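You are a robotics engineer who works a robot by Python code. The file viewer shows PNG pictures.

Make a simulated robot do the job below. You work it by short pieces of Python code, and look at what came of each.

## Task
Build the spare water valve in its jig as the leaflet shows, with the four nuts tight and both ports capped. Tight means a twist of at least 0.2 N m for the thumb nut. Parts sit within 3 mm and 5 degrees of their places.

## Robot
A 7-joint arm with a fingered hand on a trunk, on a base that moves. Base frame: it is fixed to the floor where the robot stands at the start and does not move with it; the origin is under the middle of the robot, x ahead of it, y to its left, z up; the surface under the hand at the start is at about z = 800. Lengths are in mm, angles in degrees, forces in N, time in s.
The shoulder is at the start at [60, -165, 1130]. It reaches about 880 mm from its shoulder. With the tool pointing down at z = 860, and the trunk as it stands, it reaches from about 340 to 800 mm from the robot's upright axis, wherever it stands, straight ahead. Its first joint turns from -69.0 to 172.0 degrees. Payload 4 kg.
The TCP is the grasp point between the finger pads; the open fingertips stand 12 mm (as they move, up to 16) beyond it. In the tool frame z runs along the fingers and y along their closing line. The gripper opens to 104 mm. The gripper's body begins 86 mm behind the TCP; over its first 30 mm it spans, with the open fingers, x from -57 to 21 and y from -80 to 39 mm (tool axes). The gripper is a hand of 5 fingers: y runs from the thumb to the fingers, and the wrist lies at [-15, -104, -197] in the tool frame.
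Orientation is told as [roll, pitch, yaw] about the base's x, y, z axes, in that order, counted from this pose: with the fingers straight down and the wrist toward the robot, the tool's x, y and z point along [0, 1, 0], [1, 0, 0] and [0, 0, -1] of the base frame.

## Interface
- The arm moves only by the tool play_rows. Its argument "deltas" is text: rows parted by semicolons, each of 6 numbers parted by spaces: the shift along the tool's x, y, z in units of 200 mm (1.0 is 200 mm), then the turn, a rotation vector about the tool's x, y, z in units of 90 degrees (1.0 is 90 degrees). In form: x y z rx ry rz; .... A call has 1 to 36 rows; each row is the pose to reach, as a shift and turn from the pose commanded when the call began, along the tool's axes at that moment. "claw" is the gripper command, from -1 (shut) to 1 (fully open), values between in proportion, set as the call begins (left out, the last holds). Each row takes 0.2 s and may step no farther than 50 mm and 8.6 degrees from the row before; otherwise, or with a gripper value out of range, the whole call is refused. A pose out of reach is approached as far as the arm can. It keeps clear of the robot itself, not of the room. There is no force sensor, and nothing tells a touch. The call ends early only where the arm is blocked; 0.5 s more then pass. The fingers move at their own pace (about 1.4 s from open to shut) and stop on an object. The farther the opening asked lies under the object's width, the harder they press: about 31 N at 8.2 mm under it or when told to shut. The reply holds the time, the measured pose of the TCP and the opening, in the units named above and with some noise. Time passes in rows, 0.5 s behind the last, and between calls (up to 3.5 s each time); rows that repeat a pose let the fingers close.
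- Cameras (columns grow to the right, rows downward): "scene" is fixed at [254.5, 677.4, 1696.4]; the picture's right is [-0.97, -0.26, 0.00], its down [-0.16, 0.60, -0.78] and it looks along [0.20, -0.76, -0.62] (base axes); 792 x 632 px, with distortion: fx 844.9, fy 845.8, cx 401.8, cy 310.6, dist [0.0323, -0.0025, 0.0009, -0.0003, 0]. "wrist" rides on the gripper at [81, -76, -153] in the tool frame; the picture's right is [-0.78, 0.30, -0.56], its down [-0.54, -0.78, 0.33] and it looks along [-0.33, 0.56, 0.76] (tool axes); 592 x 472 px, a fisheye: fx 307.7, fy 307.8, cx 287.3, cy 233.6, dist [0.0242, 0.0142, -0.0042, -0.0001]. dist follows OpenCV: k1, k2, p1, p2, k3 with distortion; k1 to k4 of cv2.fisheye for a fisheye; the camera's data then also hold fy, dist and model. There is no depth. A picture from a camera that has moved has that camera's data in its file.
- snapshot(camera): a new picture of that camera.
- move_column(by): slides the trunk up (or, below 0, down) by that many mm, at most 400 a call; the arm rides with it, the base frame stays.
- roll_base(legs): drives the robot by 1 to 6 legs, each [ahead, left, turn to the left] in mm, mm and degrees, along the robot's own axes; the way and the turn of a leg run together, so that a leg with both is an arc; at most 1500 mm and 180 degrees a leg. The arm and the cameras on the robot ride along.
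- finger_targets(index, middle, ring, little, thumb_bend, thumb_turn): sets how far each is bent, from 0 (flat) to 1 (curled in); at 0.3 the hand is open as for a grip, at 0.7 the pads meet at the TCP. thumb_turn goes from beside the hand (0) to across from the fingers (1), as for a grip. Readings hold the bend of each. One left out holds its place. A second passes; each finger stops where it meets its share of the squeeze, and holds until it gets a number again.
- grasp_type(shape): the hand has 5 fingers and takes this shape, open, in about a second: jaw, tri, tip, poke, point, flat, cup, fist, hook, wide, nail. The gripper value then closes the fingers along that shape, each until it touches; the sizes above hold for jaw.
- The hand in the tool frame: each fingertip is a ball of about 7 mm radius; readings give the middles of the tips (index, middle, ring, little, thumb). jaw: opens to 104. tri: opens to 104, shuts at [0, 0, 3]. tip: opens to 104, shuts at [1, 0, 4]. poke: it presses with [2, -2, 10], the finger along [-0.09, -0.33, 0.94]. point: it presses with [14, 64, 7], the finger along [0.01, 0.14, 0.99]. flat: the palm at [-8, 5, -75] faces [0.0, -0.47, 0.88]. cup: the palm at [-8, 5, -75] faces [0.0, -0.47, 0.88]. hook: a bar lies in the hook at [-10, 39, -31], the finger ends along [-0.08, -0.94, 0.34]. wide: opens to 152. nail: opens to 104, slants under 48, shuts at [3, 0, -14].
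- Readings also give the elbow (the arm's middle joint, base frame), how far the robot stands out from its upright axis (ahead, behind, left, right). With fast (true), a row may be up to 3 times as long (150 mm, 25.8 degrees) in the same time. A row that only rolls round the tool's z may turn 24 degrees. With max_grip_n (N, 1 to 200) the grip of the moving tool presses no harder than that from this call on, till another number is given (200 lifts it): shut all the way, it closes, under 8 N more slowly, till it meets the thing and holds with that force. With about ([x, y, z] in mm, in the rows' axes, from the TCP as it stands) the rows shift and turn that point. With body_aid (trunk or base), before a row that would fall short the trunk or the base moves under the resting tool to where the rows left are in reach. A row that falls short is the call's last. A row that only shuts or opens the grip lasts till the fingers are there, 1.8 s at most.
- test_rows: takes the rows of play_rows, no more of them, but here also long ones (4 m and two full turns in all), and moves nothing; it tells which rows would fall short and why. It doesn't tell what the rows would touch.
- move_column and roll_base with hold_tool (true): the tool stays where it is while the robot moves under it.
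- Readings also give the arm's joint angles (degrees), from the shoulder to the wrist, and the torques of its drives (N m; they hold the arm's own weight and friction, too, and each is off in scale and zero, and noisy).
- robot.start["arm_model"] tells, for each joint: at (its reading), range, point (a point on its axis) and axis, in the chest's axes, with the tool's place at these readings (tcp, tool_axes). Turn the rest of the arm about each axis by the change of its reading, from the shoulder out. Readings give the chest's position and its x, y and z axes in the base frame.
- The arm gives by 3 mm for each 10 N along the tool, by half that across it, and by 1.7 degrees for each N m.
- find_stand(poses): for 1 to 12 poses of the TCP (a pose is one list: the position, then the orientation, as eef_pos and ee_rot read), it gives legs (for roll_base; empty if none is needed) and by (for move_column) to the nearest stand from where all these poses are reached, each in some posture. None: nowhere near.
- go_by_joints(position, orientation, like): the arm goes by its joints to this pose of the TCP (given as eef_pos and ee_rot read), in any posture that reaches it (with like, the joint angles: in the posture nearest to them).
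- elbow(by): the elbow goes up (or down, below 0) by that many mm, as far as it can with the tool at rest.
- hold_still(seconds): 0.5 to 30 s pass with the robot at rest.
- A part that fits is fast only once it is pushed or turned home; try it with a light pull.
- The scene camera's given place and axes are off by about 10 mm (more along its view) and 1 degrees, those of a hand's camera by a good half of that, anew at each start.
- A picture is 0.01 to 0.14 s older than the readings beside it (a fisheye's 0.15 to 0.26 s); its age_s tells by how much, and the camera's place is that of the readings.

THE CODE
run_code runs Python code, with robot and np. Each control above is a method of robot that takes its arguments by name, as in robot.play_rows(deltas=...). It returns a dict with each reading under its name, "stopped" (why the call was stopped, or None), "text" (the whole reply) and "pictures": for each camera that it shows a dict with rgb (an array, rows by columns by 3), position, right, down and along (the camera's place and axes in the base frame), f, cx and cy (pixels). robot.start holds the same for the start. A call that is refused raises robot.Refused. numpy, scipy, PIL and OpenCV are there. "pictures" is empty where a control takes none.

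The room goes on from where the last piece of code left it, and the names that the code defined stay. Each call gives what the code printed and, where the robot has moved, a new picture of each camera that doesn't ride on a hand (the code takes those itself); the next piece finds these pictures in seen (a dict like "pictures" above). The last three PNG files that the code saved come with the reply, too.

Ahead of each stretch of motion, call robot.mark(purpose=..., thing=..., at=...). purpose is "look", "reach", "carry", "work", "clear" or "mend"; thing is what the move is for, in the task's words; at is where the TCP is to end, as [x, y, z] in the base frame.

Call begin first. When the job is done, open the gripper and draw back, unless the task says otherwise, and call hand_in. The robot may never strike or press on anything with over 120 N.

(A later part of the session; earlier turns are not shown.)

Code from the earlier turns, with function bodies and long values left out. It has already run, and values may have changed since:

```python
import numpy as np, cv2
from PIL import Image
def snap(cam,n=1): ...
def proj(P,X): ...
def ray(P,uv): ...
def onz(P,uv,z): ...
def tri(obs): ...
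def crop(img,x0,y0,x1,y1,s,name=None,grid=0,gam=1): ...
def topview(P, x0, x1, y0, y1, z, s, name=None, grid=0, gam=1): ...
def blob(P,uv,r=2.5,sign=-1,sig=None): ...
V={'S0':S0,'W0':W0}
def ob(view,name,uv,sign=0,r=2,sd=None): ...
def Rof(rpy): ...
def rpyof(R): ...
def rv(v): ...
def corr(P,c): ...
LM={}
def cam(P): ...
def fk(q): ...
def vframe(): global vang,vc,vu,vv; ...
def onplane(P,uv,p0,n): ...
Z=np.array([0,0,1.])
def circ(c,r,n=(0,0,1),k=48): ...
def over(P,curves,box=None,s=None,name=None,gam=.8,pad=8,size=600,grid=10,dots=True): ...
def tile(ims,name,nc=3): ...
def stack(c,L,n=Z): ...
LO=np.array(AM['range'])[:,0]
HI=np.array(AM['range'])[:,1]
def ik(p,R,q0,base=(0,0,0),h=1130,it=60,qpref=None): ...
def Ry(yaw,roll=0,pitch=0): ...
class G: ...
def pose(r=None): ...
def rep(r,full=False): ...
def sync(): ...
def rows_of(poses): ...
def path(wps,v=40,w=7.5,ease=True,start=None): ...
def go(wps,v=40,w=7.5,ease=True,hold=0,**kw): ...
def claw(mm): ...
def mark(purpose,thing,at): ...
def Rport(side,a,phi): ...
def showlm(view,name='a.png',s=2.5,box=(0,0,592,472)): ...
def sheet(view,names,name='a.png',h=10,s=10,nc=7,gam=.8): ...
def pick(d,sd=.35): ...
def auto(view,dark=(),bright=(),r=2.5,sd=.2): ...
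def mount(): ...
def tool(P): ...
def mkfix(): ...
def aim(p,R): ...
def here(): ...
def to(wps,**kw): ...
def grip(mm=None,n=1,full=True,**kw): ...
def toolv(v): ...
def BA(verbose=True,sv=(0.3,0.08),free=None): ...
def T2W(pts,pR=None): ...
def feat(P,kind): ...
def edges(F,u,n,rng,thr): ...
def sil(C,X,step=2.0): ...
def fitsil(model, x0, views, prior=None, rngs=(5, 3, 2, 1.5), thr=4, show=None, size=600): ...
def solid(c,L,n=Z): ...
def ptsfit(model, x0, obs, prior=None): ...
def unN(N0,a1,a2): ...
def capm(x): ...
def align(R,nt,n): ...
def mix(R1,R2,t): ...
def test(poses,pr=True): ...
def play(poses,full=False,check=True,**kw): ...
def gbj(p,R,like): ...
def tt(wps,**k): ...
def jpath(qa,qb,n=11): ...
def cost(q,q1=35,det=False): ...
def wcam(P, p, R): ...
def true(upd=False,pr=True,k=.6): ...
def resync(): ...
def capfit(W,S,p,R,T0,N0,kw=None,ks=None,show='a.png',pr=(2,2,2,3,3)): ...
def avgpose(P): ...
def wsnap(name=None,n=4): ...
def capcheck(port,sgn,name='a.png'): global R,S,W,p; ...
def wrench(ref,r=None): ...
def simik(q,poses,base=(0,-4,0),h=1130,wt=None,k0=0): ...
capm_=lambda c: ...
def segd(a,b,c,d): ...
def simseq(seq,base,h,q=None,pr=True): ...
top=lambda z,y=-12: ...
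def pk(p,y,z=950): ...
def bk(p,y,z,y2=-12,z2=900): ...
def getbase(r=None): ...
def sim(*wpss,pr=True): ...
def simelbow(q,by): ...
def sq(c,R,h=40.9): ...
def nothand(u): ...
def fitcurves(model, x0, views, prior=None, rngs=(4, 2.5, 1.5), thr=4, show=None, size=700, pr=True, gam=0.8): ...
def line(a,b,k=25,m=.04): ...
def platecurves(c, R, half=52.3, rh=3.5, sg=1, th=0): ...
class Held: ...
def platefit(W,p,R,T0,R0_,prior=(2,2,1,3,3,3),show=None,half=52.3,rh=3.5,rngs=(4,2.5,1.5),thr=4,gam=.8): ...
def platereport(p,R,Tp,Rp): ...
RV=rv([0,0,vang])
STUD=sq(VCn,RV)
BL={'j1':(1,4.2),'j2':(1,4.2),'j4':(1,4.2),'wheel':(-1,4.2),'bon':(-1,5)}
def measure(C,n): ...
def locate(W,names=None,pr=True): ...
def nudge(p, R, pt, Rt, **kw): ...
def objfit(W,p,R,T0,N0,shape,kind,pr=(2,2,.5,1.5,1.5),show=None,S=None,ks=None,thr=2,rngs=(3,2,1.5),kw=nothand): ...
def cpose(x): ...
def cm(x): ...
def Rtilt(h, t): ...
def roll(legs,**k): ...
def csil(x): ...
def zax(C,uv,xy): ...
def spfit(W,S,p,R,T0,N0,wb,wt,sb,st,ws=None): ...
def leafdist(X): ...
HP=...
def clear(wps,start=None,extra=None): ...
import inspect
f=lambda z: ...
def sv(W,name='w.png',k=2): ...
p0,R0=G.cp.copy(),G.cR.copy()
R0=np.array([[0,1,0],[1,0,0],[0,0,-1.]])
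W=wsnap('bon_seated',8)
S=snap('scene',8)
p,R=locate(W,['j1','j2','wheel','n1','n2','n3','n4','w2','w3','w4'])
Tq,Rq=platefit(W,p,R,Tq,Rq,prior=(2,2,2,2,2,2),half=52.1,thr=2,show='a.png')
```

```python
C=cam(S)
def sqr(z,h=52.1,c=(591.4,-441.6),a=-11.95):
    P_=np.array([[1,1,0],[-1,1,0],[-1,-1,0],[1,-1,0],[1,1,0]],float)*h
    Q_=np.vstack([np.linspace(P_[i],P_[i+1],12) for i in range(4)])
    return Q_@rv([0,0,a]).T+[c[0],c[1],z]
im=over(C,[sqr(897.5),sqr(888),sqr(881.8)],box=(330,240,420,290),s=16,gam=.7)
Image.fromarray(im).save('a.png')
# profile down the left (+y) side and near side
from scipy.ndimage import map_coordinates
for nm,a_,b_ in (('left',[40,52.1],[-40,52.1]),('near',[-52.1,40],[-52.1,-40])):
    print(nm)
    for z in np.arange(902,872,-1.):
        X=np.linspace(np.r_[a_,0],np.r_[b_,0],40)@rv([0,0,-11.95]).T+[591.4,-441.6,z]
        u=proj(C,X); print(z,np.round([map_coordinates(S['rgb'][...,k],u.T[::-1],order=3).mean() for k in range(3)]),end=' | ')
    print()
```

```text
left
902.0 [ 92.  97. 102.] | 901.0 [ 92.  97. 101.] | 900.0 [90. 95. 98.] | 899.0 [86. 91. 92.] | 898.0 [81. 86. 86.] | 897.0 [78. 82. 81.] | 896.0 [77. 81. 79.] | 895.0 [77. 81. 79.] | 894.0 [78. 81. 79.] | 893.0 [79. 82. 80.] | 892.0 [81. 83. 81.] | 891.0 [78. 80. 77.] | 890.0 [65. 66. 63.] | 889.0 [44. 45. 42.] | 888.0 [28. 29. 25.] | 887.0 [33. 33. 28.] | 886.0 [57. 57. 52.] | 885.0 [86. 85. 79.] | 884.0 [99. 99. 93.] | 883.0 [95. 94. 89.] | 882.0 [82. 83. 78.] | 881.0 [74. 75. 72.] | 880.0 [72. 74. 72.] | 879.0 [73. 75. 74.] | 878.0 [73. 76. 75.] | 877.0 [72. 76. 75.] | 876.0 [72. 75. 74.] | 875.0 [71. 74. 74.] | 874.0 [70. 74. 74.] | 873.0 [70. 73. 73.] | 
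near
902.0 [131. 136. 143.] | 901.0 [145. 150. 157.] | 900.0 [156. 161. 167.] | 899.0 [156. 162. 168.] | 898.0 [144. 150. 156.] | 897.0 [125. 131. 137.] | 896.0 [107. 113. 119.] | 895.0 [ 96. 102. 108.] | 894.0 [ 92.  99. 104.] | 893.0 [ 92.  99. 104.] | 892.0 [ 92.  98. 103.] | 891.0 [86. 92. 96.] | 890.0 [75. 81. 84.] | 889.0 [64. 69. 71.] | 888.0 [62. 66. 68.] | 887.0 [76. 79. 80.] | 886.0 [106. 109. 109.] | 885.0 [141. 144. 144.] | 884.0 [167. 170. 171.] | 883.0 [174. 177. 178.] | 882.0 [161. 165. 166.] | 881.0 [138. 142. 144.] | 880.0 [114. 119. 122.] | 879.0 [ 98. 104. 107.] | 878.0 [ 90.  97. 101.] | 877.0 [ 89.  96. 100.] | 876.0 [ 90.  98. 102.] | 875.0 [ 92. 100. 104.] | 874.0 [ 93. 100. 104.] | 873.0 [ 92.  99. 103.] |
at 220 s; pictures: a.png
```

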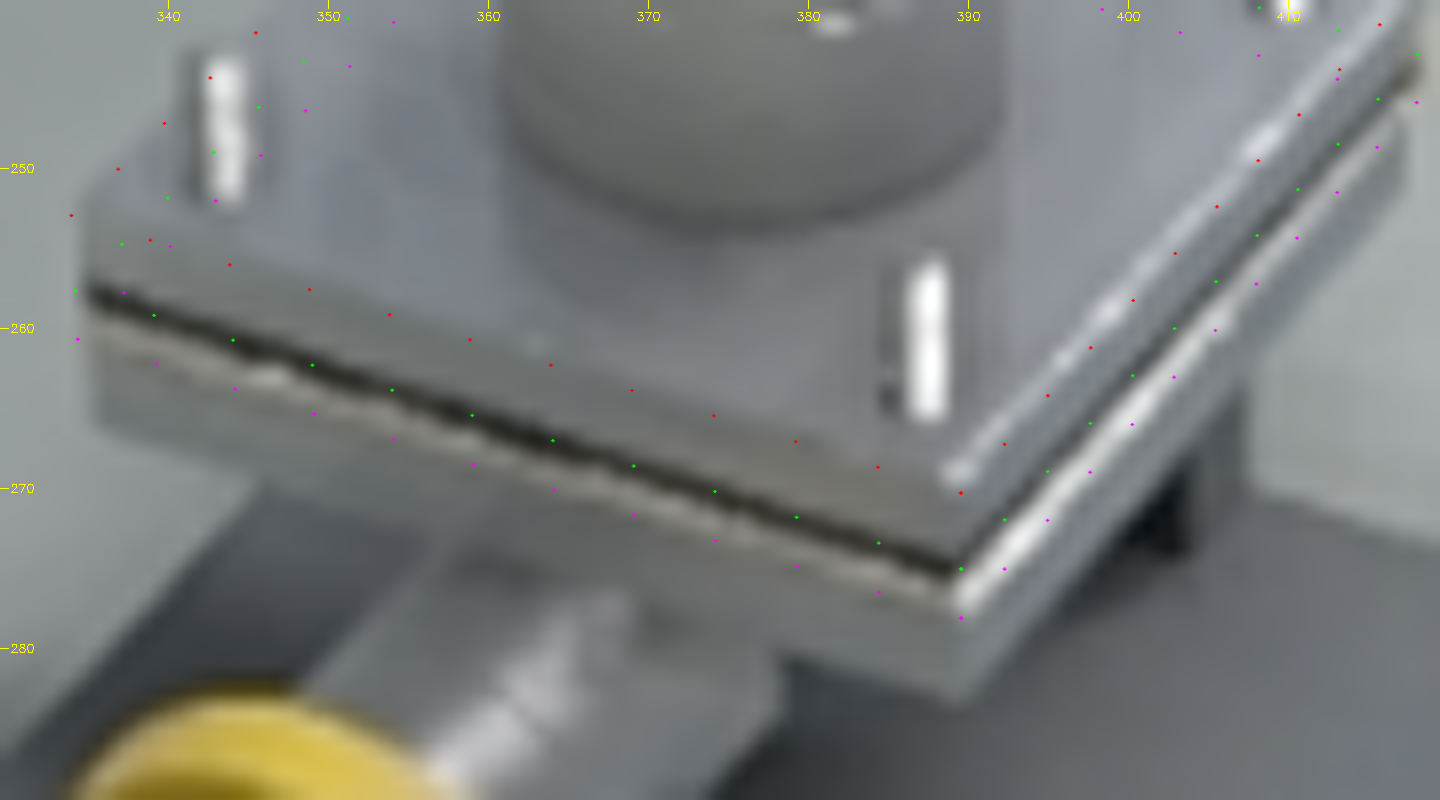

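```python
SPA,SPB=np.array([591,-441.8,800.]),np.array([591,-441.8,989.])
def simseq(seq,base,h,q=None,pr=True,ret=False):
    q=np.array(G.r['joint angles'] if q is None else q);t,Rr,_,_=fk(q);Rb=rv([0,0,base[2]]);cur=(Rb@t+[base[0],base[1],h],Rb@Rr);out=[]
    for name,wps in seq:
        ps=path(wps,v=45,w=8,ease=False,start=cur);o=simik(q,ps,base,h);Q=np.array([a for a,b in o]);q=Q[-1];cur=ps[-1]
        mar=np.minimum(Q-LO,HI-Q);j=mar.min(0).argmin();err=max(np.linalg.norm(Rb@fk(a)[0]+[base[0],base[1],h]-p_[0]) for a,p_ in zip(Q,ps))
        ds=min(segd(b[3],b[5],SPA,SPB) for a,b in o);ez=min(b[3][2] for a,b in o)
        out.append((name,mar.min(),err,q))
        if pr: print('  %-6s'%name,np.round(q).astype(int).tolist(),'margin j%d %.0f'%(j+1,mar.min()),'err %.0f'%err if err>1 else '','elbz %.0f sp %.0f'%(ez,ds),'elb',np.round(o[-1][1][3]).astype(int).tolist())
    return out
WP={'w1':(393,-370),'w2':(371.5,-416.4),'w3':(370.4,-476.3),'w4':(348.5,-531.3)}
SN={'FL':0,'NL':1,'NR':2,'FR':3}
print(STUD)
def pk(n,y,z=821): return [(np.r_[WP[n],900],Ry(y)),(np.r_[WP[n],z],Ry(y))]
def pl(n,s,y,y0): return [(np.r_[WP[n],900],Ry(y0)),(np.r_[STUD[SN[s]][:2],1010],Ry(y)),(np.r_[STUD[SN[s]][:2],912],Ry(y))]
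def up(s,y): return [(np.r_[STUD[SN[s]][:2],1010],Ry(y))]
b,h=getbase()
seq=[]
for n,s,y0,y in (('w4','FR',70,50),('w3','FL',80,105),('w2','NL',78,78),('w1','NR',70,-5)):
    seq+=[(n,pk(n,y0)),(s,pl(n,s,y,y0)),('up',up(s,y))]
o=simseq(seq,b,h)
print(list(V.keys())); print(HP)
```

```text
[[ 639.94 -410.06  881.8 ]
 [ 559.91 -393.11  881.8 ]
 [ 542.96 -473.14  881.8 ]
 [ 622.99 -490.09  881.8 ]]
  w4     [-24, 62, 27, 106, 102, -89, -78] margin j6 20  elbz 991 sp 249 elb [15, -565, 991]
  FR     [-59, 131, 33, 77, 159, -46, -74] margin j5 5  elbz 1003 sp 184 elb [274, -560, 1238]
  up     [-48, 132, 31, 76, 159, -56, -68] margin j5 5  elbz 1253 sp 207 elb [256, -551, 1280]
  w3     [-42, 88, 22, 110, 121, -64, -86] margin j5 9  elbz 1104 sp 248 elb [65, -610, 1121]
  FL     [-66, 147, 42, 55, 163, -82, -114] margin j1 0 err 66 elbz 1103 sp 203 elb [354, -499, 1240]
  up     [-65, 147, 45, 52, 162, -92, -109] margin j1 0 err 40 elbz 1240 sp 216 elb [353, -498, 1244]
  w2     [-12, 84, -6, 120, 111, -61, -72] margin j5 4  elbz 1089 sp 192 elb [65, -608, 1092]
  NL     [-57, 131, 36, 92, 155, -52, -86] margin j5 8  elbz 1174 sp 138 elb [270, -559, 1247]
  up     [-46, 131, 36, 91, 157, -62, -79] margin j5 7  elbz 1261 sp 167 elb [247, -552, 1286]
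  w1     [-43, 110, 11, 125, 126, -30, -69] margin j5 11  elbz 1208 sp 212 elb [149, -606, 1208]
  NR     [-33, 147, -10, 118, 147, 9, 1] margin j2 0 err 18 elbz 1219 sp 206 elb [250, -492, 1362]
  up     [-17, 147, -8, 116, 146, -9, 2] margin j2 0 err 15 elbz 1377 sp 221 elb [185, -478, 1399]
['S0', 'W0', 'W1', 'W2', 'W3', 'W4', 'W5', 'W6', 'W7', 'W8', 'W9', 'W10', 'W11', 'W12', 'W13', 'W14', 'W15', 'W16', 'W17', 'W18', 'W19', 'W20', 'W21', 'W22', 'bon_seated', 'S_bon']
[[  81  -76 -153]
 [  95  -88 -180]
 [  24   60  -35]
 [  24   45  -90]
 [  24  -45  -20]
 [  15   55    5]
 [ -58   40  -60]
 [ -15 -104 -197]
 [  30  -60 -150]]
at 220 s; pictures: none, as the robot has not moved
```

```python
import time
def fastseq(seq,base,h,q):
    q=np.array(q,float);t,Rr,_,_=fk(q);Rb=rv([0,0,base[2]]);cur=(Rb@t+[base[0],base[1],h],Rb@Rr);M=[];Qs=[];E=[]
    for name,wps in seq:
        ps=path(wps,v=70,w=14,ease=False,start=cur)
        for p_,R_ in ps:
            pp=Rb.T@(p_-[base[0],base[1],h]);RR=Rb.T@R_
            for k in range(3):
                t,Rr,pts,ax=fk(q);D=RR@Rr.T;e=np.r_[(pp-t)/300,.5*np.array([D[2,1]-D[1,2],D[0,2]-D[2,0],D[1,0]-D[0,1]])]
                J=np.vstack([np.cross(ax,t-pts).T/300,ax.T]);q=q+np.degrees(J.T@np.linalg.solve(J@J.T+1e-4*np.eye(6),e))*(.5 if k<1 else 1)
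            m=np.minimum(q-LO,HI-q).min();M.append(m);E.append(pts[3][2]+h)
            if m<0: return -1,len(M),q
        cur=ps[-1]
    return min(M),min(E),q
seq=[]
for n,s,y0,y in (('w4','FR',70,50),('w3','FL',80,100),('w2','NL',78,78),('w1','NR',-12,-5)):
    seq+=[(n,pk(n,y0)),(s,pl(n,s,y,y0)),('up',up(s,y))]
q0=np.array(G.r['joint angles']);t0=time.time()
b,h=getbase();Rb=rv([0,0,b[2]])
res=[]
for du in (0,-80,-160):
  for dv in (0,-120,120):
    for dh in (0,120,240):
        bb=(b[0]+(Rb@[du,dv,0])[0],b[1]+(Rb@[du,dv,0])[1],b[2]);o=fastseq(seq,bb,h+dh,q0);res.append((du,dv,dh,round(o[0]),round(o[1]),np.round(o[2]).astype(int).tolist()));print(res[-1])
print(time.time()-t0)
```

```text
(0, 0, 0, -1, 30, [77, 30, -40, 55, 94, -117, -82])
(0, 0, 120, 2, 1049, [24, 59, -17, 117, 52, -78, 26])
(0, 0, 240, 16, 1097, [9, 46, -11, 110, 38, -69, 16])
(0, -120, 0, -1, 48, [42, 47, -39, 144, 49, -97, 46])
(0, -120, 120, 2, 972, [31, 37, -24, 122, 35, -96, 32])
(0, -120, 240, 18, 1064, [14, 29, -20, 115, 21, -81, 23])
(0, 120, 0, -1, 26, [-68, 118, 60, 69, 140, -92, -102])
(0, 120, 120, -1, 44, [-74, 127, 33, 74, 162, -57, -111])
(0, 120, 240, -1, 31, [69, 17, -43, -9, 74, -94, -143])
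(-80, 0, 0, -1, 26, [95, 10, -48, -2, 79, -112, -115])
(-80, 0, 120, -1, 27, [88, 7, -48, -12, 78, -102, -126])
(-80, 0, 240, -1, 27, [82, 4, -47, -23, 78, -93, -136])
(-80, -120, 0, -1, 26, [102, -9, -51, -25, 82, -104, -119])
(-80, -120, 120, -1, 27, [88, -5, -49, -15, 82, -95, -119])
(-80, -120, 240, -1, 30, [74, -3, -49, -7, 81, -87, -121])
(-80, 120, 0, -1, 14, [93, 29, -36, -2, 72, -92, -91])
(-80, 120, 120, -1, 15, [80, 30, -34, 1, 76, -85, -96])
(-80, 120, 240, -1, 15, [52, 39, -195, 22, -46, -78, -32])
(-160, 0, 0, -1, 10, [106, 11, -42, -28, 72, -87, -96])
(-160, 0, 120, -1, 11, [102, 6, -40, -44, 75, -77, -111])
(-160, 0, 240, -1, 15, [74, 12, -40, -13, 76, -64, -97])
(-160, -120, 0, -1, 11, [96, 6, -41, -6, 75, -80, -74])
(-160, -120, 120, -1, 11, [98, -5, -38, -39, 78, -67, -98])
(-160, -120, 240, -1, 14, [95, -20, -32, -78, 89, -54, -132])
(-160, 120, 0, -1, 11, [110, 25, -32, -30, 65, -93, -103])
(-160, 120, 120, -1, 10, [80, 34, -38, -5, 78, -94, -114])
(-160, 120, 240, -1, 11, [78, 33, -28, -19, 72, -85, -128])
1.6595520973205566
at 220 s; pictures: none, as the robot has not moved
```

```python
for dv in (0,-60,-120):
  for dh in (180,230,275):
    bb=(b[0]+(Rb@[0,dv,0])[0],b[1]+(Rb@[0,dv,0])[1],b[2]);o=fastseq(seq,bb,h+dh,q0);print(dv,dh,round(o[0]),round(o[1]),np.round(o[2]).astype(int).tolist())
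    s_=''
    for s in SN:
        P_=np.r_[STUD[SN[s]][:2],925];rg=[]
        for sg in (-1,1):
            m,_,q=fastseq([('a',[(P_,Ry(20))])],bb,h+dh,o[2] if o[0]>0 else q0);y=20
            while abs(y)<260:
                m,_,q2=fastseq([('a',[(P_,Ry(y+sg*10))])],bb,h+dh,q)
                if m<5: break
                y+=sg*10;q=q2
            rg.append((y,'j%d'%(np.minimum(q2-LO,HI-q2).argmin()+1)))
        s_+='  %s %s'%(s,rg)
    print('     ',s_)
```

```text
0 180 10 1065 [15, 52, -13, 114, 45, -74, 22]
        FL [(-90, 'j6'), (140, 'j4')]  NL [(-70, 'j6'), (130, 'j6')]  NR [(-80, 'j6'), (120, 'j6')]  FR [(-100, 'j6'), (110, 'j4')]
0 230 15 1091 [9, 47, -11, 111, 39, -70, 17]
        FL [(-120, 'j6'), (110, 'j4')]  NL [(-100, 'j6'), (140, 'j6')]  NR [(-100, 'j6'), (130, 'j6')]  FR [(-150, 'j4'), (110, 'j4')]
0 275 19 1119 [6, 42, -10, 106, 36, -65, 13]
        FL [(-140, 'j4'), (90, 'j4')]  NL [(-130, 'j6'), (170, 'j7')]  NR [(-130, 'j6'), (160, 'j7')]  FR [(-170, 'j4'), (90, 'j4')]
-60 180 9 1039 [18, 43, -16, 118, 36, -82, 25]
        FL [(-80, 'j6'), (130, 'j4')]  NL [(-70, 'j6'), (130, 'j6')]  NR [(-70, 'j6'), (120, 'j6')]  FR [(-90, 'j6'), (120, 'j4')]
-60 230 16 1072 [12, 38, -15, 114, 30, -77, 20]
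        FL [(-120, 'j6'), (110, 'j4')]  NL [(-90, 'j6'), (150, 'j6')]  NR [(-100, 'j6'), (140, 'j6')]  FR [(-130, 'j6'), (100, 'j4')]
-60 275 9 1105 [8, 34, -14, 110, 27, -71, 17]
        FL [(-140, 'j4'), (100, 'j4')]  NL [(-120, 'j2'), (180, 'j7')]  NR [(-130, 'j6'), (170, 'j7')]  FR [(-140, 'j4'), (90, 'j4')]
-120 180 10 1016 [22, 34, -21, 120, 27, -89, 27]
        FL [(-80, 'j6'), (140, 'j4')]  NL [(-60, 'j6'), (140, 'j6')]  NR [(-70, 'j6'), (130, 'j6')]  FR [(-90, 'j6'), (130, 'j4')]
-120 230 17 1056 [15, 30, -20, 116, 22, -82, 23]
        FL [(-140, 'j6'), (130, 'j4')]  NL [(-90, 'j6'), (160, 'j6')]  NR [(-100, 'j6'), (150, 'j6')]  FR [(-120, 'j6'), (110, 'j4')]
-120 275 14 1093 [11, 27, -19, 111, 18, -76, 20]
        FL [(-130, 'j4'), (110, 'j4')]  NL [(-90, 'j2'), (190, 'j7')]  NR [(-130, 'j6'), (180, 'j7')]  FR [(-160, 'j4'), (140, 'j6')]
at 220 s; pictures: none, as the robot has not moved
```

```python
def handview(S,p,R,name=None,pts=None,size=900,half=75,ctr=(-10,0,-55)):
    C=cam(S);u=proj(C,p+R@np.array(ctr))[0].astype(int);box=(u[0]-half,u[1]-half,u[0]+half,u[1]+half)
    cur=[p+np.array(a,float).reshape(-1,3)@R.T for a in (pts or [])]
    return over(C,cur or [p[None]],box=box,size=size,name=name,gam=.6)
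gy=np.array([[8,y,z] for y in range(-80,81,20) for z in range(-120,21,20)])
tips=np.array(G.r['fingertips'])
a=handview(S,p,R,pts=[gy]+[t[None] for t in tips],half=60)
Cw=wcam(W,p,R)
b_=over(Cw,[p+gy@R.T]+[(p+R@t)[None] for t in tips],box=(230,150,490,410),size=900,gam=.6)
tile([a,b_],'a.png')
```

```text
at 220 s; pictures: a.png
```

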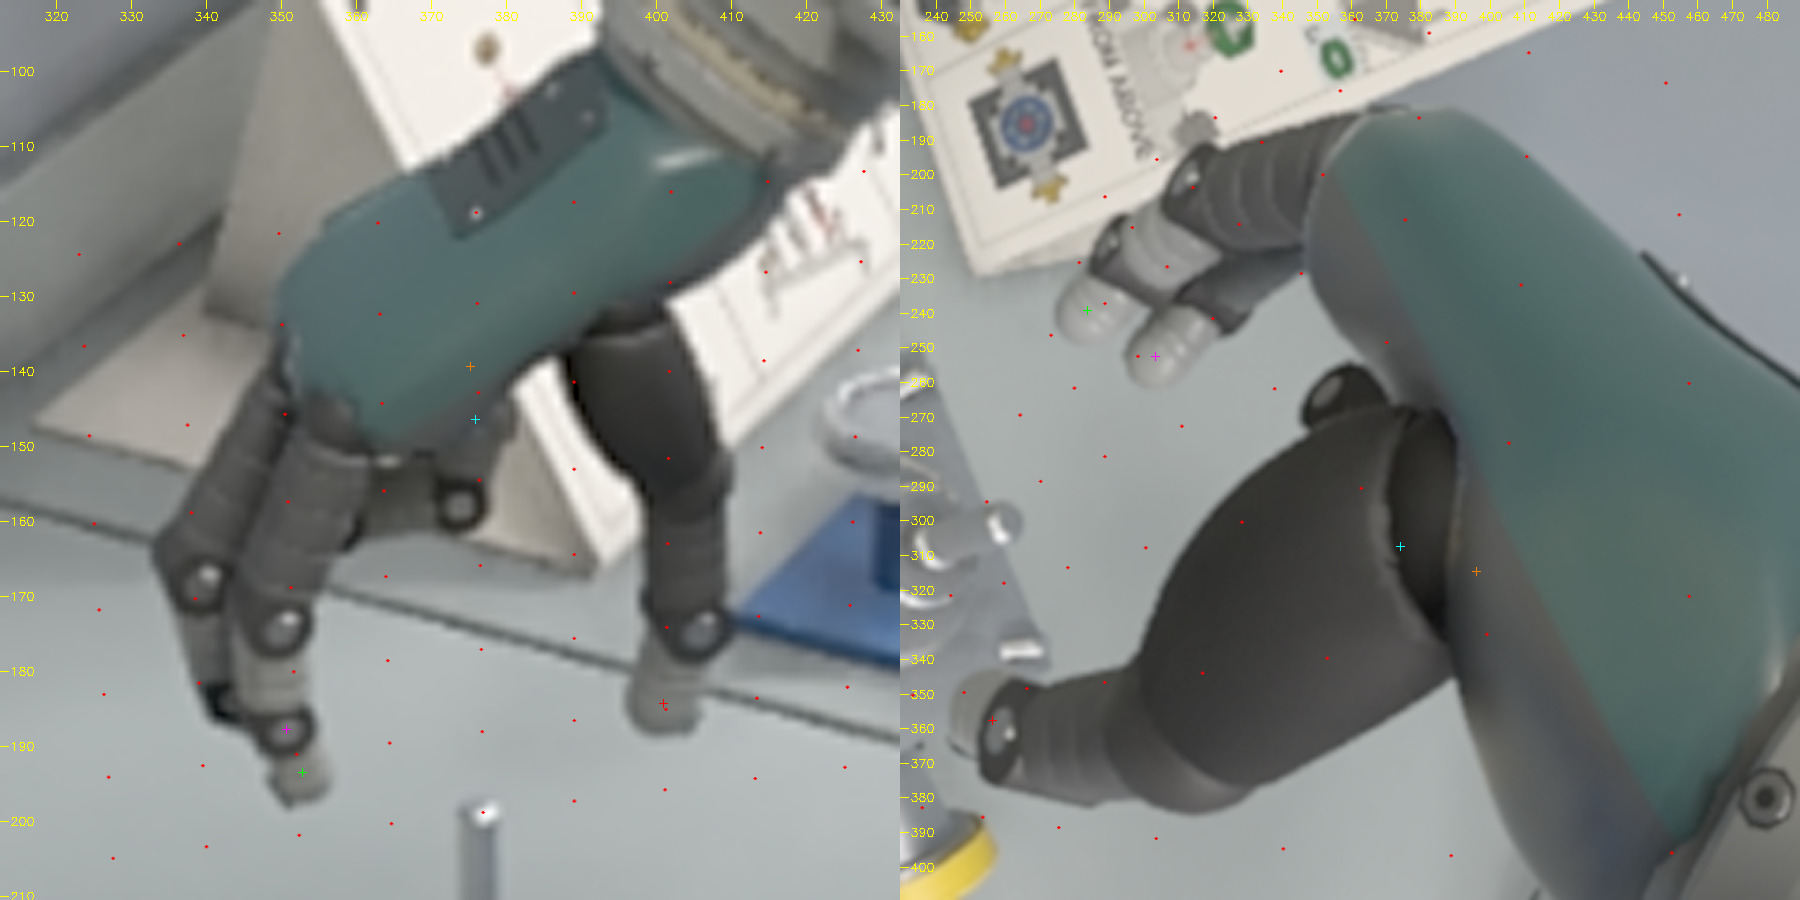

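```python
C=cam(S)
for n,a_,b_ in (('iDIP',(350.3,187.5),(291,219)),('iPIP',(350.3,174.3),(312.5,201.5)),('tIP',(406.5,174.8),(259,362)),('ring',(374,157.7),(355,262)),('iMCP',(358,143),(365,205))):
    X,e=tri([(C,a_),(Cw,b_)]);print(n,np.round(R.T@(X-p),1),np.round(e,1))
def ontool(C,uv,k,val):
    d=R.T@ray(C,uv)[0];o=R.T@(C['position']-p);t=(val-o[k])/d[k];return np.round(o+d*t,1)
print('mPIP',ontool(C,(340.3,167.3),0,-1.5),'mDIP',ontool(C,(343,184),0,-1.5))
print('thumb outline',[ontool(C,u,0,0).tolist() for u in ((388,136),(389,143),(395,153),(399,160),(398,172),(396,184),(406,186),(410,173),(409.5,160),(410,154),(407,143),(402,132))])
print('index outline',[ontool(C,u,0,10).tolist() for u in ((348,196),(345,186),(343,173),(345,162),(348,152),(351,143),(362,153),(358,163),(354,174),(354,185),(356,194))])
print('palm edge',[ontool(C,u,0,18).tolist() for u in ((362,150),(370,146),(380,140),(390,134),(402,130),(414,122))])
```

```text
iDIP [ 16.5  44.1 -12.2] [0. 0.]
iPIP [ 18.5  43.8 -37. ] [0.1 0.1]
tIP [  8.6 -47.9 -18.3] [0.3 0.3]
ring [ -0.2   4.6 -55.5] [5. 5.]
iMCP [  8.8  26.7 -78.8] [4.4 4.4]
mPIP [ -1.5  55.5 -39.3] mDIP [-1.5 52.3 -8.9]
thumb outline [[0.0, -20.2, -85.0], [0.0, -21.8, -72.8], [0.0, -31.4, -54.3], [0.0, -37.9, -41.1], [0.0, -36.4, -19.7], [0.0, -33.3, 1.9], [0.0, -49.9, 7.9], [0.0, -56.1, -15.3], [0.0, -54.9, -38.9], [0.0, -55.6, -49.5], [0.0, -50.5, -69.3], [0.0, -42.3, -89.2]]
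index outline [[10.0, 47.1, 6.9], [10.0, 51.3, -12.0], [10.0, 53.6, -35.6], [10.0, 49.8, -54.4], [10.0, 44.6, -71.0], [10.0, 39.5, -85.6], [10.0, 22.9, -66.6], [10.0, 29.6, -50.1], [10.0, 36.4, -31.6], [10.0, 36.9, -11.9], [10.0, 34.2, 5.0]]
palm edge [[18.0, 24.4, -76.2], [18.0, 11.9, -81.5], [18.0, -3.6, -89.7], [18.0, -19.1, -97.9], [18.0, -37.7, -102.4], [18.0, -56.2, -113.5]]
at 220 s; pictures: none, as the robot has not moved
```

```python
print('ringDIP',ontool(C,(374,157.7),0,-20),ontool(C,(358,160),0,-20))
def handpts(a=20,mid=True):
    d=39-a
    F={'ix':[((12,30,-80),11),((10,43.8-d*.5,-37),9.5),((9,44.1-d*.8,-12),8),((8.5,a,3.7),7),((8.5,a+1,8),4.5)],
       'md':[((-9,34,-84),11),((-9,54-d*.65,-40),9.5),((-8.5,50-d*.85,-11),8),((-8.5,a,3.7),7),((-8.5,a+1,8),4.5)],
       'th':[((0,-31,-88),12),((0,-38+d*.2,-65),16),((0,-45+d*.45,-45),10),((0,-47+d*.75,-18),10),((0,-a-2.5,3),7.5),((0,-a-2.5,8),4.5)],
       'rg':[((-28,30,-85),11),((-28,28,-42),9.5),((-27,0,-38),8),((-26,-6.7,-54.7),7)],
       'lt':[((-46,20,-88),11),((-42,18,-50),9),((-38,-4,-46),8),((-36,-8,-62),7)],
       'p1':[((10,25,-86),12),((8,-45,-122),14)],'p2':[((-46,18,-90),12),((-42,-45,-122),14)],'p3':[((-18,28,-86),13),((-15,-50,-122),16),((-15,-104,-197),40)],
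       'cam':[((81,-76,-153),20),((60,-90,-180),25)]}
    P_=[];r_=[];n_=[]
    for k,L in F.items():
        for (a1,r1),(a2,r2) in zip(L[:-1],L[1:]):
            for t in np.linspace(0,1,7): P_.append(np.array(a1)*(1-t)+np.array(a2)*t);r_.append(r1*(1-t)+r2*t);n_.append(k)
    return np.array(P_),np.array(r_),n_
VC0=np.array([591.2,-441.7]);FT=898.
OBS={'dome':(VC0,26,890,927),'dome2':(VC0,22,890,932),'neck':(VC0,14,890,955),'sp':(VC0,5.5,890,960),'sp2':(VC0,4,890,989)}
for s in SN: OBS[s]=(STUD[SN[s]][:2],2.5,890,914.5)
for n in ('n1','n2','n3','n4'): OBS[n]=(LM[n][:2],12,807,828.6)
OBS['holder']=(np.array([357,-612.]),10,807,835)
def cyld(X,c,r,z0,z1):
    a=np.hypot(X[:,0]-c[0],X[:,1]-c[1])-r;b=np.maximum(z0-X[:,2],X[:,2]-z1);return np.hypot(np.maximum(a,0),np.maximum(b,0))+np.minimum(np.maximum(a,b),0)
def hclear(wps,a=20,start=None,skip=(),extra=None,pr=True):
    ps=path(wps,v=8,w=3,ease=False,start=start or here());H,r_,n_=handpts(a)
    if extra is not None: H=np.vstack([H,extra]);r_=np.r_[r_,np.zeros(len(extra))];n_=n_+['part']*len(extra)
    X=np.vstack([p+H@R.T for p,R in ps]);rr=np.tile(r_,len(ps));o=[]
    for k,v in OBS.items():
        if k in skip: continue
        d=cyld(X,*v)-rr;i=d.argmin();o.append((round(d[i],1),k,n_[i%len(H)],np.round(ps[i//len(H)][0]).astype(int).tolist()))
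    o.sort()
    if pr: print('  clearance',o[:3])
    return o[0]
b,h=getbase();pc,Rc=here()
q1=fastseq([('a',[(pc,Rc)])],b,h+240,q0)[2];print(np.round(q1))
seq=[('w4',[(np.r_[470,-490,990],Ry(50)),(np.r_[WP['w4'],880],Ry(75)),(np.r_[WP['w4'],821],Ry(75))]),
 ('FR',[(np.r_[WP['w4'],880],Ry(75)),(np.r_[520,-545,945],Ry(55)),(np.r_[615,-520,945],Ry(40)),(np.r_[STUD[3][:2],930],Ry(40)),(np.r_[STUD[3][:2],913],Ry(40))]),
 ('w3',[(np.r_[STUD[3][:2],945],Ry(40)),(np.r_[600,-530,950],Ry(45)),(np.r_[WP['w3'],900],Ry(78)),(np.r_[WP['w3'],821],Ry(78))]),
 ('FL',[(np.r_[WP['w3'],880],Ry(78)),(np.r_[560,-420,1015],Ry(85)),(np.r_[STUD[0][:2],1000],Ry(95)),(np.r_[STUD[0][:2],913],Ry(95))]),
 ('w2',[(np.r_[STUD[0][:2],1000],Ry(95)),(np.r_[560,-400,1015],Ry(85)),(np.r_[WP['w2'],880],Ry(78)),(np.r_[WP['w2'],821],Ry(78))]),
 ('NL',[(np.r_[WP['w2'],880],Ry(78)),(np.r_[520,-385,945],Ry(72)),(np.r_[STUD[1][:2],935],Ry(72)),(np.r_[STUD[1][:2],913],Ry(72))]),
 ('w1',[(np.r_[STUD[1][:2],940],Ry(72)),(np.r_[520,-385,945],Ry(60)),(np.r_[WP['w1'],880],Ry(-12)),(np.r_[WP['w1'],818],Ry(-12))]),
 ('NR',[(np.r_[WP['w1'],880],Ry(-12)),(np.r_[490,-470,945],Ry(-12)),(np.r_[STUD[2][:2],935],Ry(-12)),(np.r_[STUD[2][:2],913],Ry(-12))])]
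o=simseq(seq,b,h+240,q1)
cur=(pc,Rc)
for n,w_ in seq: print(n,end='');hclear(w_,a=19,start=cur,skip=(n,));cur=w_[-1]
```

```text
ringDIP [-20.   -2.1 -38.6] [-20.   23.7 -37.8]
[ 29.  51. -32.  95.  68. -60. -20.]
  w4     [-1, 59, -25, 74, 105, -65, -108] margin j4 46  elbz 1190 sp 257 elb [77, -558, 1190]
  FR     [35, 41, -35, 63, 82, -59, -57] margin j6 46  elbz 1167 sp 180 elb [241, -517, 1167]
  w3     [2, 57, -30, 81, 99, -62, -101] margin j6 48  elbz 1179 sp 212 elb [88, -552, 1180]
  FL     [55, 21, -45, 29, 84, -88, -112] margin j6 21  elbz 1190 sp 151 elb [366, -438, 1203]
  w2     [0, 55, -33, 90, 93, -57, -91] margin j6 21  elbz 1171 sp 184 elb [84, -546, 1171]
  NL     [31, 40, -37, 76, 85, -72, -74] margin j6 43  elbz 1153 sp 142 elb [225, -512, 1153]
  w1     [-25, 28, -12, 111, 2, -46, 30] margin j4 22  elbz 1093 sp 171 elb [-20, -406, 1093]
  NR     [4, 37, -13, 100, 26, -59, 20] margin j4 22  elbz 1102 sp 197 elb [118, -481, 1103]
w4  clearance [(np.float64(6.9), 'sp2', 'md', [570, -451, 1008]), (np.float64(25.5), 'n3', 'md', [348, -531, 821]), (np.float64(31.5), 'n4', 'rg', [348, -531, 821])]
FR  clearance [(np.float64(17.5), 'dome', 'ix', [623, -490, 929]), (np.float64(21.5), 'dome2', 'ix', [623, -490, 929]), (np.float64(27.2), 'n3', 'md', [348, -531, 829])]
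w3  clearance [(np.float64(11.5), 'FR', 'ix', [623, -490, 921]), (np.float64(12.1), 'n2', 'md', [370, -476, 821]), (np.float64(17.5), 'dome', 'ix', [623, -490, 921])]
FL  clearance [(np.float64(7.3), 'sp2', 'th', [593, -416, 1009]), (np.float64(14.8), 'n2', 'md', [370, -476, 829]), (np.float64(15.8), 'dome', 'th', [640, -410, 913])]
w2  clearance [(np.float64(11.5), 'FL', 'md', [640, -410, 921]), (np.float64(12.4), 'sp2', 'th', [593, -404, 1009]), (np.float64(16.6), 'dome', 'th', [640, -410, 921])]
NL  clearance [(np.float64(9.4), 'dome', 'th', [560, -393, 913]), (np.float64(11.6), 'neck', 'lt', [560, -393, 913]), (np.float64(13.0), 'dome2', 'th', [560, -393, 913])]
w1  clearance [(np.float64(-6.4), 'n1', 'ix', [393, -370, 818]), (np.float64(10.9), 'dome', 'th', [560, -393, 921]), (np.float64(11.5), 'NL', 'ix', [560, -393, 921])]
NR  clearance [(np.float64(-2.1), 'n1', 'ix', [393, -370, 826]), (np.float64(-0.3), 'dome', 'ix', [543, -473, 913]), (np.float64(2.8), 'dome2', 'ix', [543, -473, 913])]
at 220 s; pictures: none, as the robot has not moved
```

```python
mark('reach','washer',[348.5,-531.3,821])
r=robot.move_column(by=240,hold_tool=True);G.r=r;resync();rep(r);print(r['chest position'])
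wps=[(np.r_[520,-465,1012],Ry(42)),(np.r_[375,-522,900],Ry(72)),(np.r_[WP['w4'],850],Ry(76))]
hclear(wps,a=30); sim(wps)
to(wps,v=45,w=8,hold=3,claw=claw(32),full=True)
W=wsnap('w4a');sv(W)
```

```text
t 224.3 pos [592.8, -443.1, 1013.1] rot [-1.1, 0.2, 29.1] w 64.6 | meas-cmd [ 0.6 -0.6  0.7] [-0.   0.1 -0.1] | q [30, 51, -33, 96, 67, -60, -19] 
[96.3, -106.7, 1372.5]
  clearance [(np.float64(10.8), 'sp2', 'md', [562, -452, 1012]), (np.float64(32.2), 'n3', 'md', [352, -530, 857]), (np.float64(35.6), 'holder', 'th', [348, -531, 850])]
  0      [-3, 63, -25, 80, 107, -64, -106] margin j4 45  elbz 1206 sp 263 elb [71, -572, 1213]
t 226.8 pos [347.8, -528.5, 847.3] rot [-0.4, -0.1, 76.0] w 31.9 | meas-cmd [-0.7  2.8 -2.7] [ 0.  -0.4 -0. ] | q [-4, 63, -24, 82, 106, -64, -105] 
   tips [[9.1, 23.3, 4.3], [-8.8, 23.0, 3.1], [-24.5, -7.5, -55.9], [-35.8, -7.9, -61.9], [0.4, -24.7, 2.8]] bend [0.57, 0.58, 0.95, 0.96, 0.57, 1.0] tq [6.21, 15.14, 6.22, 3.32, 0.61, -0.29, 0.0]
at 227 s; pictures: scene, w.png
```

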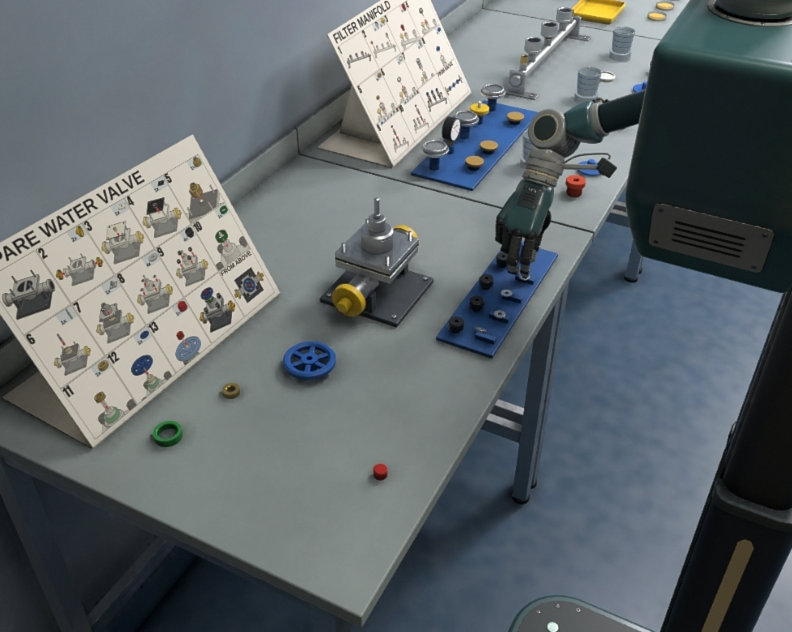

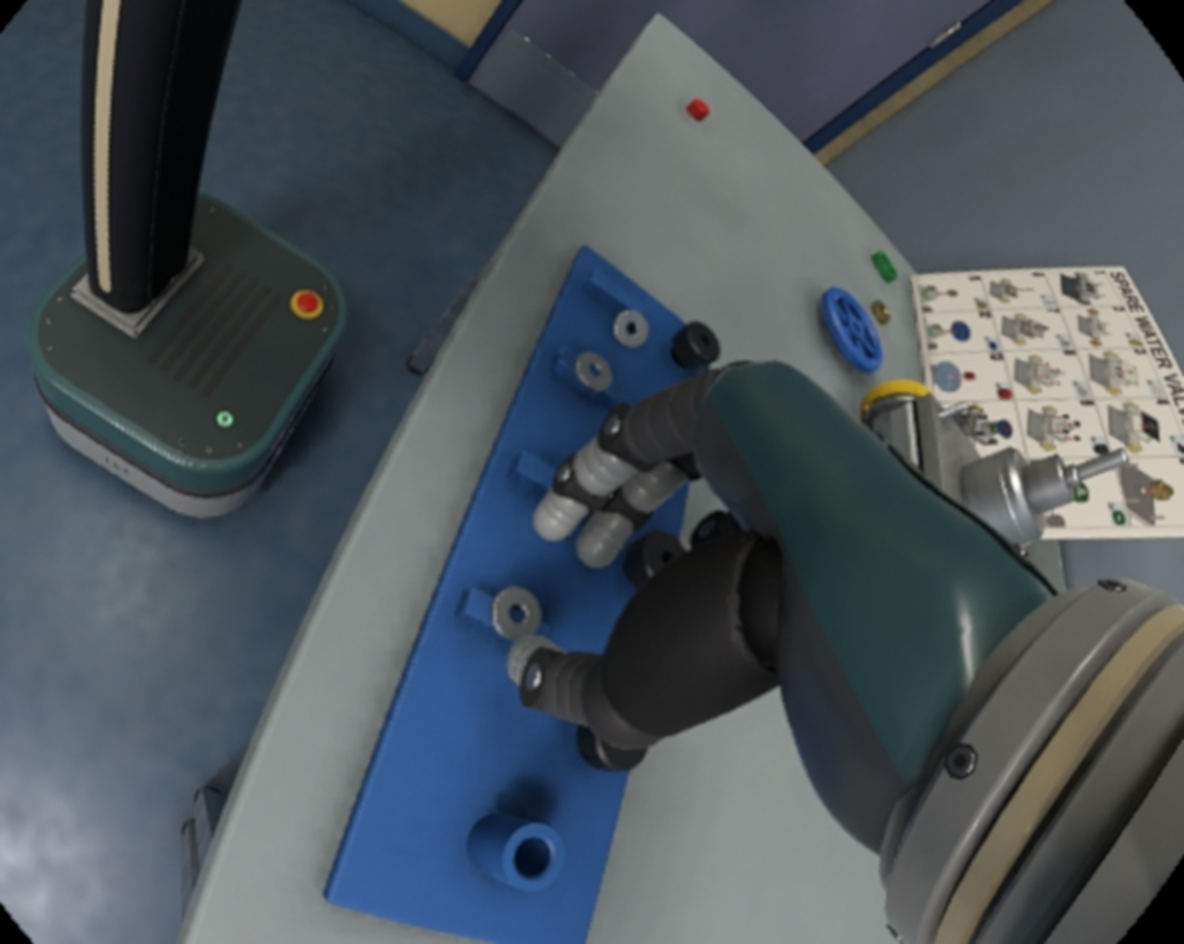

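```python
W=wsnap('w4a',8);S=snap('scene',6);V['S_w4a']=S;S['r']=W['r']
BL['red']=(-1,9)
print(tool(W)[0],rpyof(tool(W)[1]))
p,R=locate(W,['w4','w2','n1']);print(p,rpyof(R));Cw=wcam(W,p,R)
def washer(c,n=Z,ro=10,ri=3.3,t=3.3): return [circ(c,ro,n),circ(c,ri,n,24),circ(np.array(c)-t*np.array(n),ro,n)]
a=over(Cw,washer(LM['w4']),box=(225,275,290,340),size=700)
b_=over(Cw,washer(LM['w2']),box=(272,125,342,205),size=700)
c_=handview(S,p,R,pts=[handpts(23)[0]],half=55,size=700)
tile([a,b_,c_],'a.png')
```

```text
[ 347.71 -528.06  847.93] [-0.4  -0.04 75.92]
  locate ['w2', 'n1'] [ 0.08  0.05 -0.14 -0.02  0.02 -0.01] res 0.90
[ 347.79 -528.02  847.8 ] [-0.39 -0.02 75.92]
at 227 s; pictures: none, as the robot has not moved
```

View a.png

```text
The path a.png is not an absolute path, it should start with `/`. Maybe you meant /a.png?
```

```python
tile([a,b_],'a.png');tile([c_],'b.png')
```

```text
at 227 s; pictures: a.png, b.png
```

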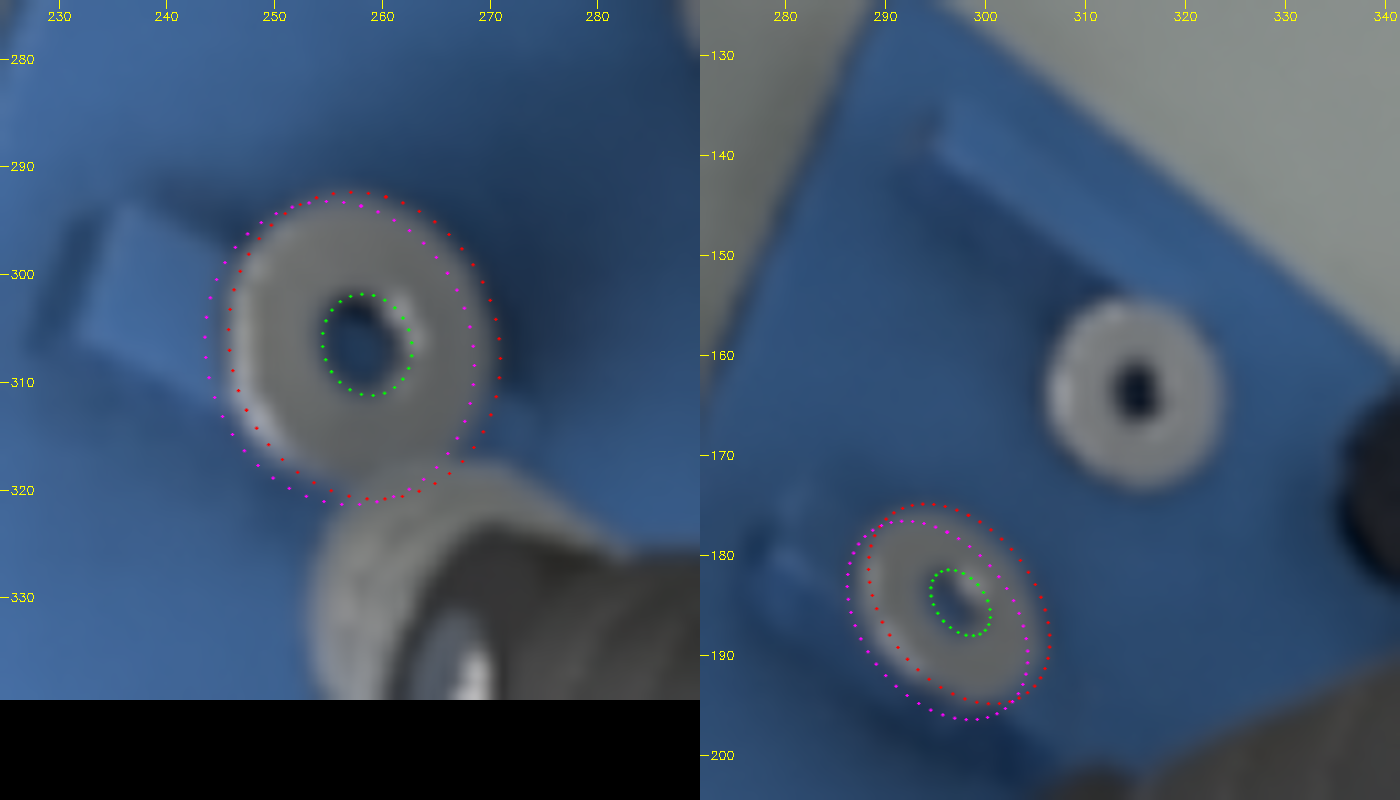

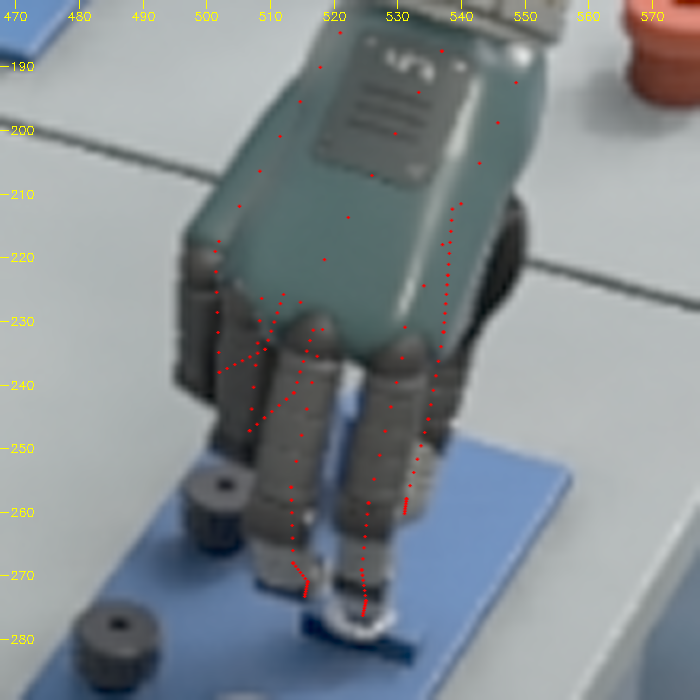

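```python
def feat(P,kind):
    a=P['rgb'].astype(np.float32);r,g,b=a[...,0],a[...,1],a[...,2];s=r+g+b+30
    return {'yellow':((r+g)/2-b),'red':r-(g+b)/2,'green':g-(r+b)/2,'blue':b-(r+g)/2,'dark':-s/3,'bright':s/3,'grey':r-.45*b,'r':r}[kind]
Sb=cam(V['S_bon'])
kp=lambda u:~((u[:,1]>315)&(u[:,0]>255))
x=fitsil(lambda x:[solid(LM['w4']+x[:3],[(0,x[3]),(-x[4],x[3])])],[0,0,0,9.8,3],[(Cw,'grey',1,kp),(Sb,'grey',.5,None)],prior=[2,2,.6,1,1],rngs=(2,1.5,1.5),thr=2)
x=fitsil(lambda x:[solid(LM['w2']+x[:3],[(0,x[3]),(-x[4],x[3])])],[0,0,0,9.8,3],[(Cw,'grey',1,None),(Sb,'grey',.5,None)],prior=[2,2,.6,1,1],rngs=(2,1.5,1.5),thr=2)
print(tri([(Cw,(315,163.7)),(Sb,(480.5,329.3))]))
c1=tri([(Cw,(315,163.7)),(Sb,(480.5,329.3))])[0]
n1_=rv([0,0,-12])@rv([27,0,0])@Z
m1=lambda x:[solid(c1+x[:3],[(1.5,9.8),(-1.5,9.8)],unN(n1_,x[3],x[4]))]
x=fitsil(m1,[0,0,0,0,0],[(Cw,'grey',1,None),(Sb,'grey',.5,lambda u:u[:,1]<331)],prior=[2,2,2,8,8],rngs=(2,1.5,1.5),thr=2,show='a.png')
print(c1+x[:3],unN(n1_,x[3],x[4]))
```

```text
fit [-0.18  0.17  0.12  9.39  1.83] [(60, 0.13), (74, 0.12)]
  fit [-0.34  0.08 -0.21  9.29  1.99] [(74, 0.09), (74, 0.23)]
(array([ 394.93, -374.08,  813.41]), [np.float64(0.3194619133088816), np.float64(0.3194619133087748)])
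  fit [ 0.69  1.32 -1.22  4.49  7.99] [(74, 0.2), (36, 0.39)]
[ 395.62 -372.76  812.18] [-0.02 -0.31  0.95]
at 227 s; pictures: a.png
```

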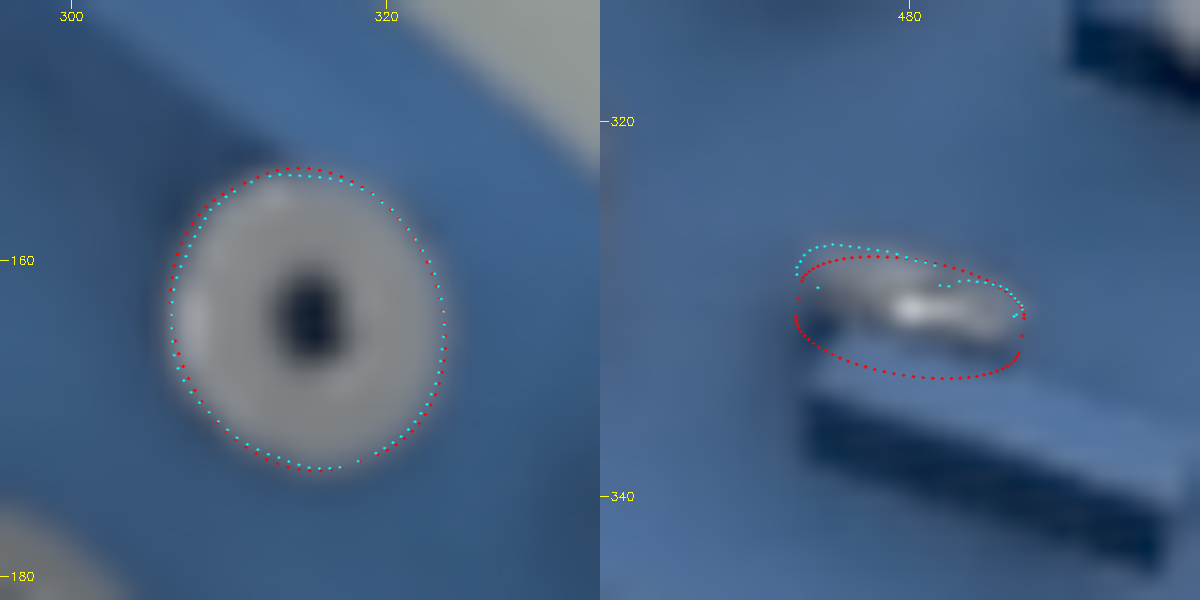

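```python
q_=onz(Cw,[(236.5,293.5),(232,306),(247,298.5),(244,312)],817.2)-LM['w4'];print(np.round(q_@rv([0,0,-12]),1))
w4=LM['w4']+[-.2,.15,0]
Rt=Ry(77)
pt=np.r_[w4[:2],822.2]-Rt@np.r_[.2,.4,0]
nudge(p,R,pt,Rt,v=12,hold=4,full=True)
W=wsnap('w4b',4);p,R=locate(W,['w2','n1','w3']);print(p-pt,rpyof(R));Cw=wcam(W,p,R)
tips=np.array(G.r['fingertips'])
over(Cw,washer(w4,ro=9.4,t=2.3)+[(p+R@t)[None] for t in tips[[0,1,4]]],box=(235,240,335,340),size=800,name='a.png');
```

```text
[[-17.6   2.   -2.6]
 [-17.5  -7.4  -2.6]
 [ -9.1   2.3  -2.6]
 [ -7.9  -7.5  -2.6]]
t 228.5 pos [350.5, -532.4, 823.3] rot [0.2, 0.0, 76.8] w 31.9 | meas-cmd [ 1.4  2.4 -1.1] [-0.  -0.2 -0.3] | q [-1, 59, -26, 75, 104, -66, -108] 
   tips [[9.1, 23.3, 4.3], [-8.8, 23.0, 3.1], [-24.5, -7.5, -55.9], [-35.8, -7.9, -61.9], [0.4, -24.7, 2.8]] bend [0.57, 0.58, 0.95, 0.96, 0.57, 1.0] tq [5.45, 14.8, 5.82, 3.2, 0.65, -0.28, -0.01]
  locate ['w2', 'n1'] [ 0.54 -0.3  -0.15 -0.02  0.02 -0.03] res 0.79
[ 1.89 -1.38  1.06] [ 0.16  0.   76.8 ]
at 229 s; pictures: scene, a.png
```

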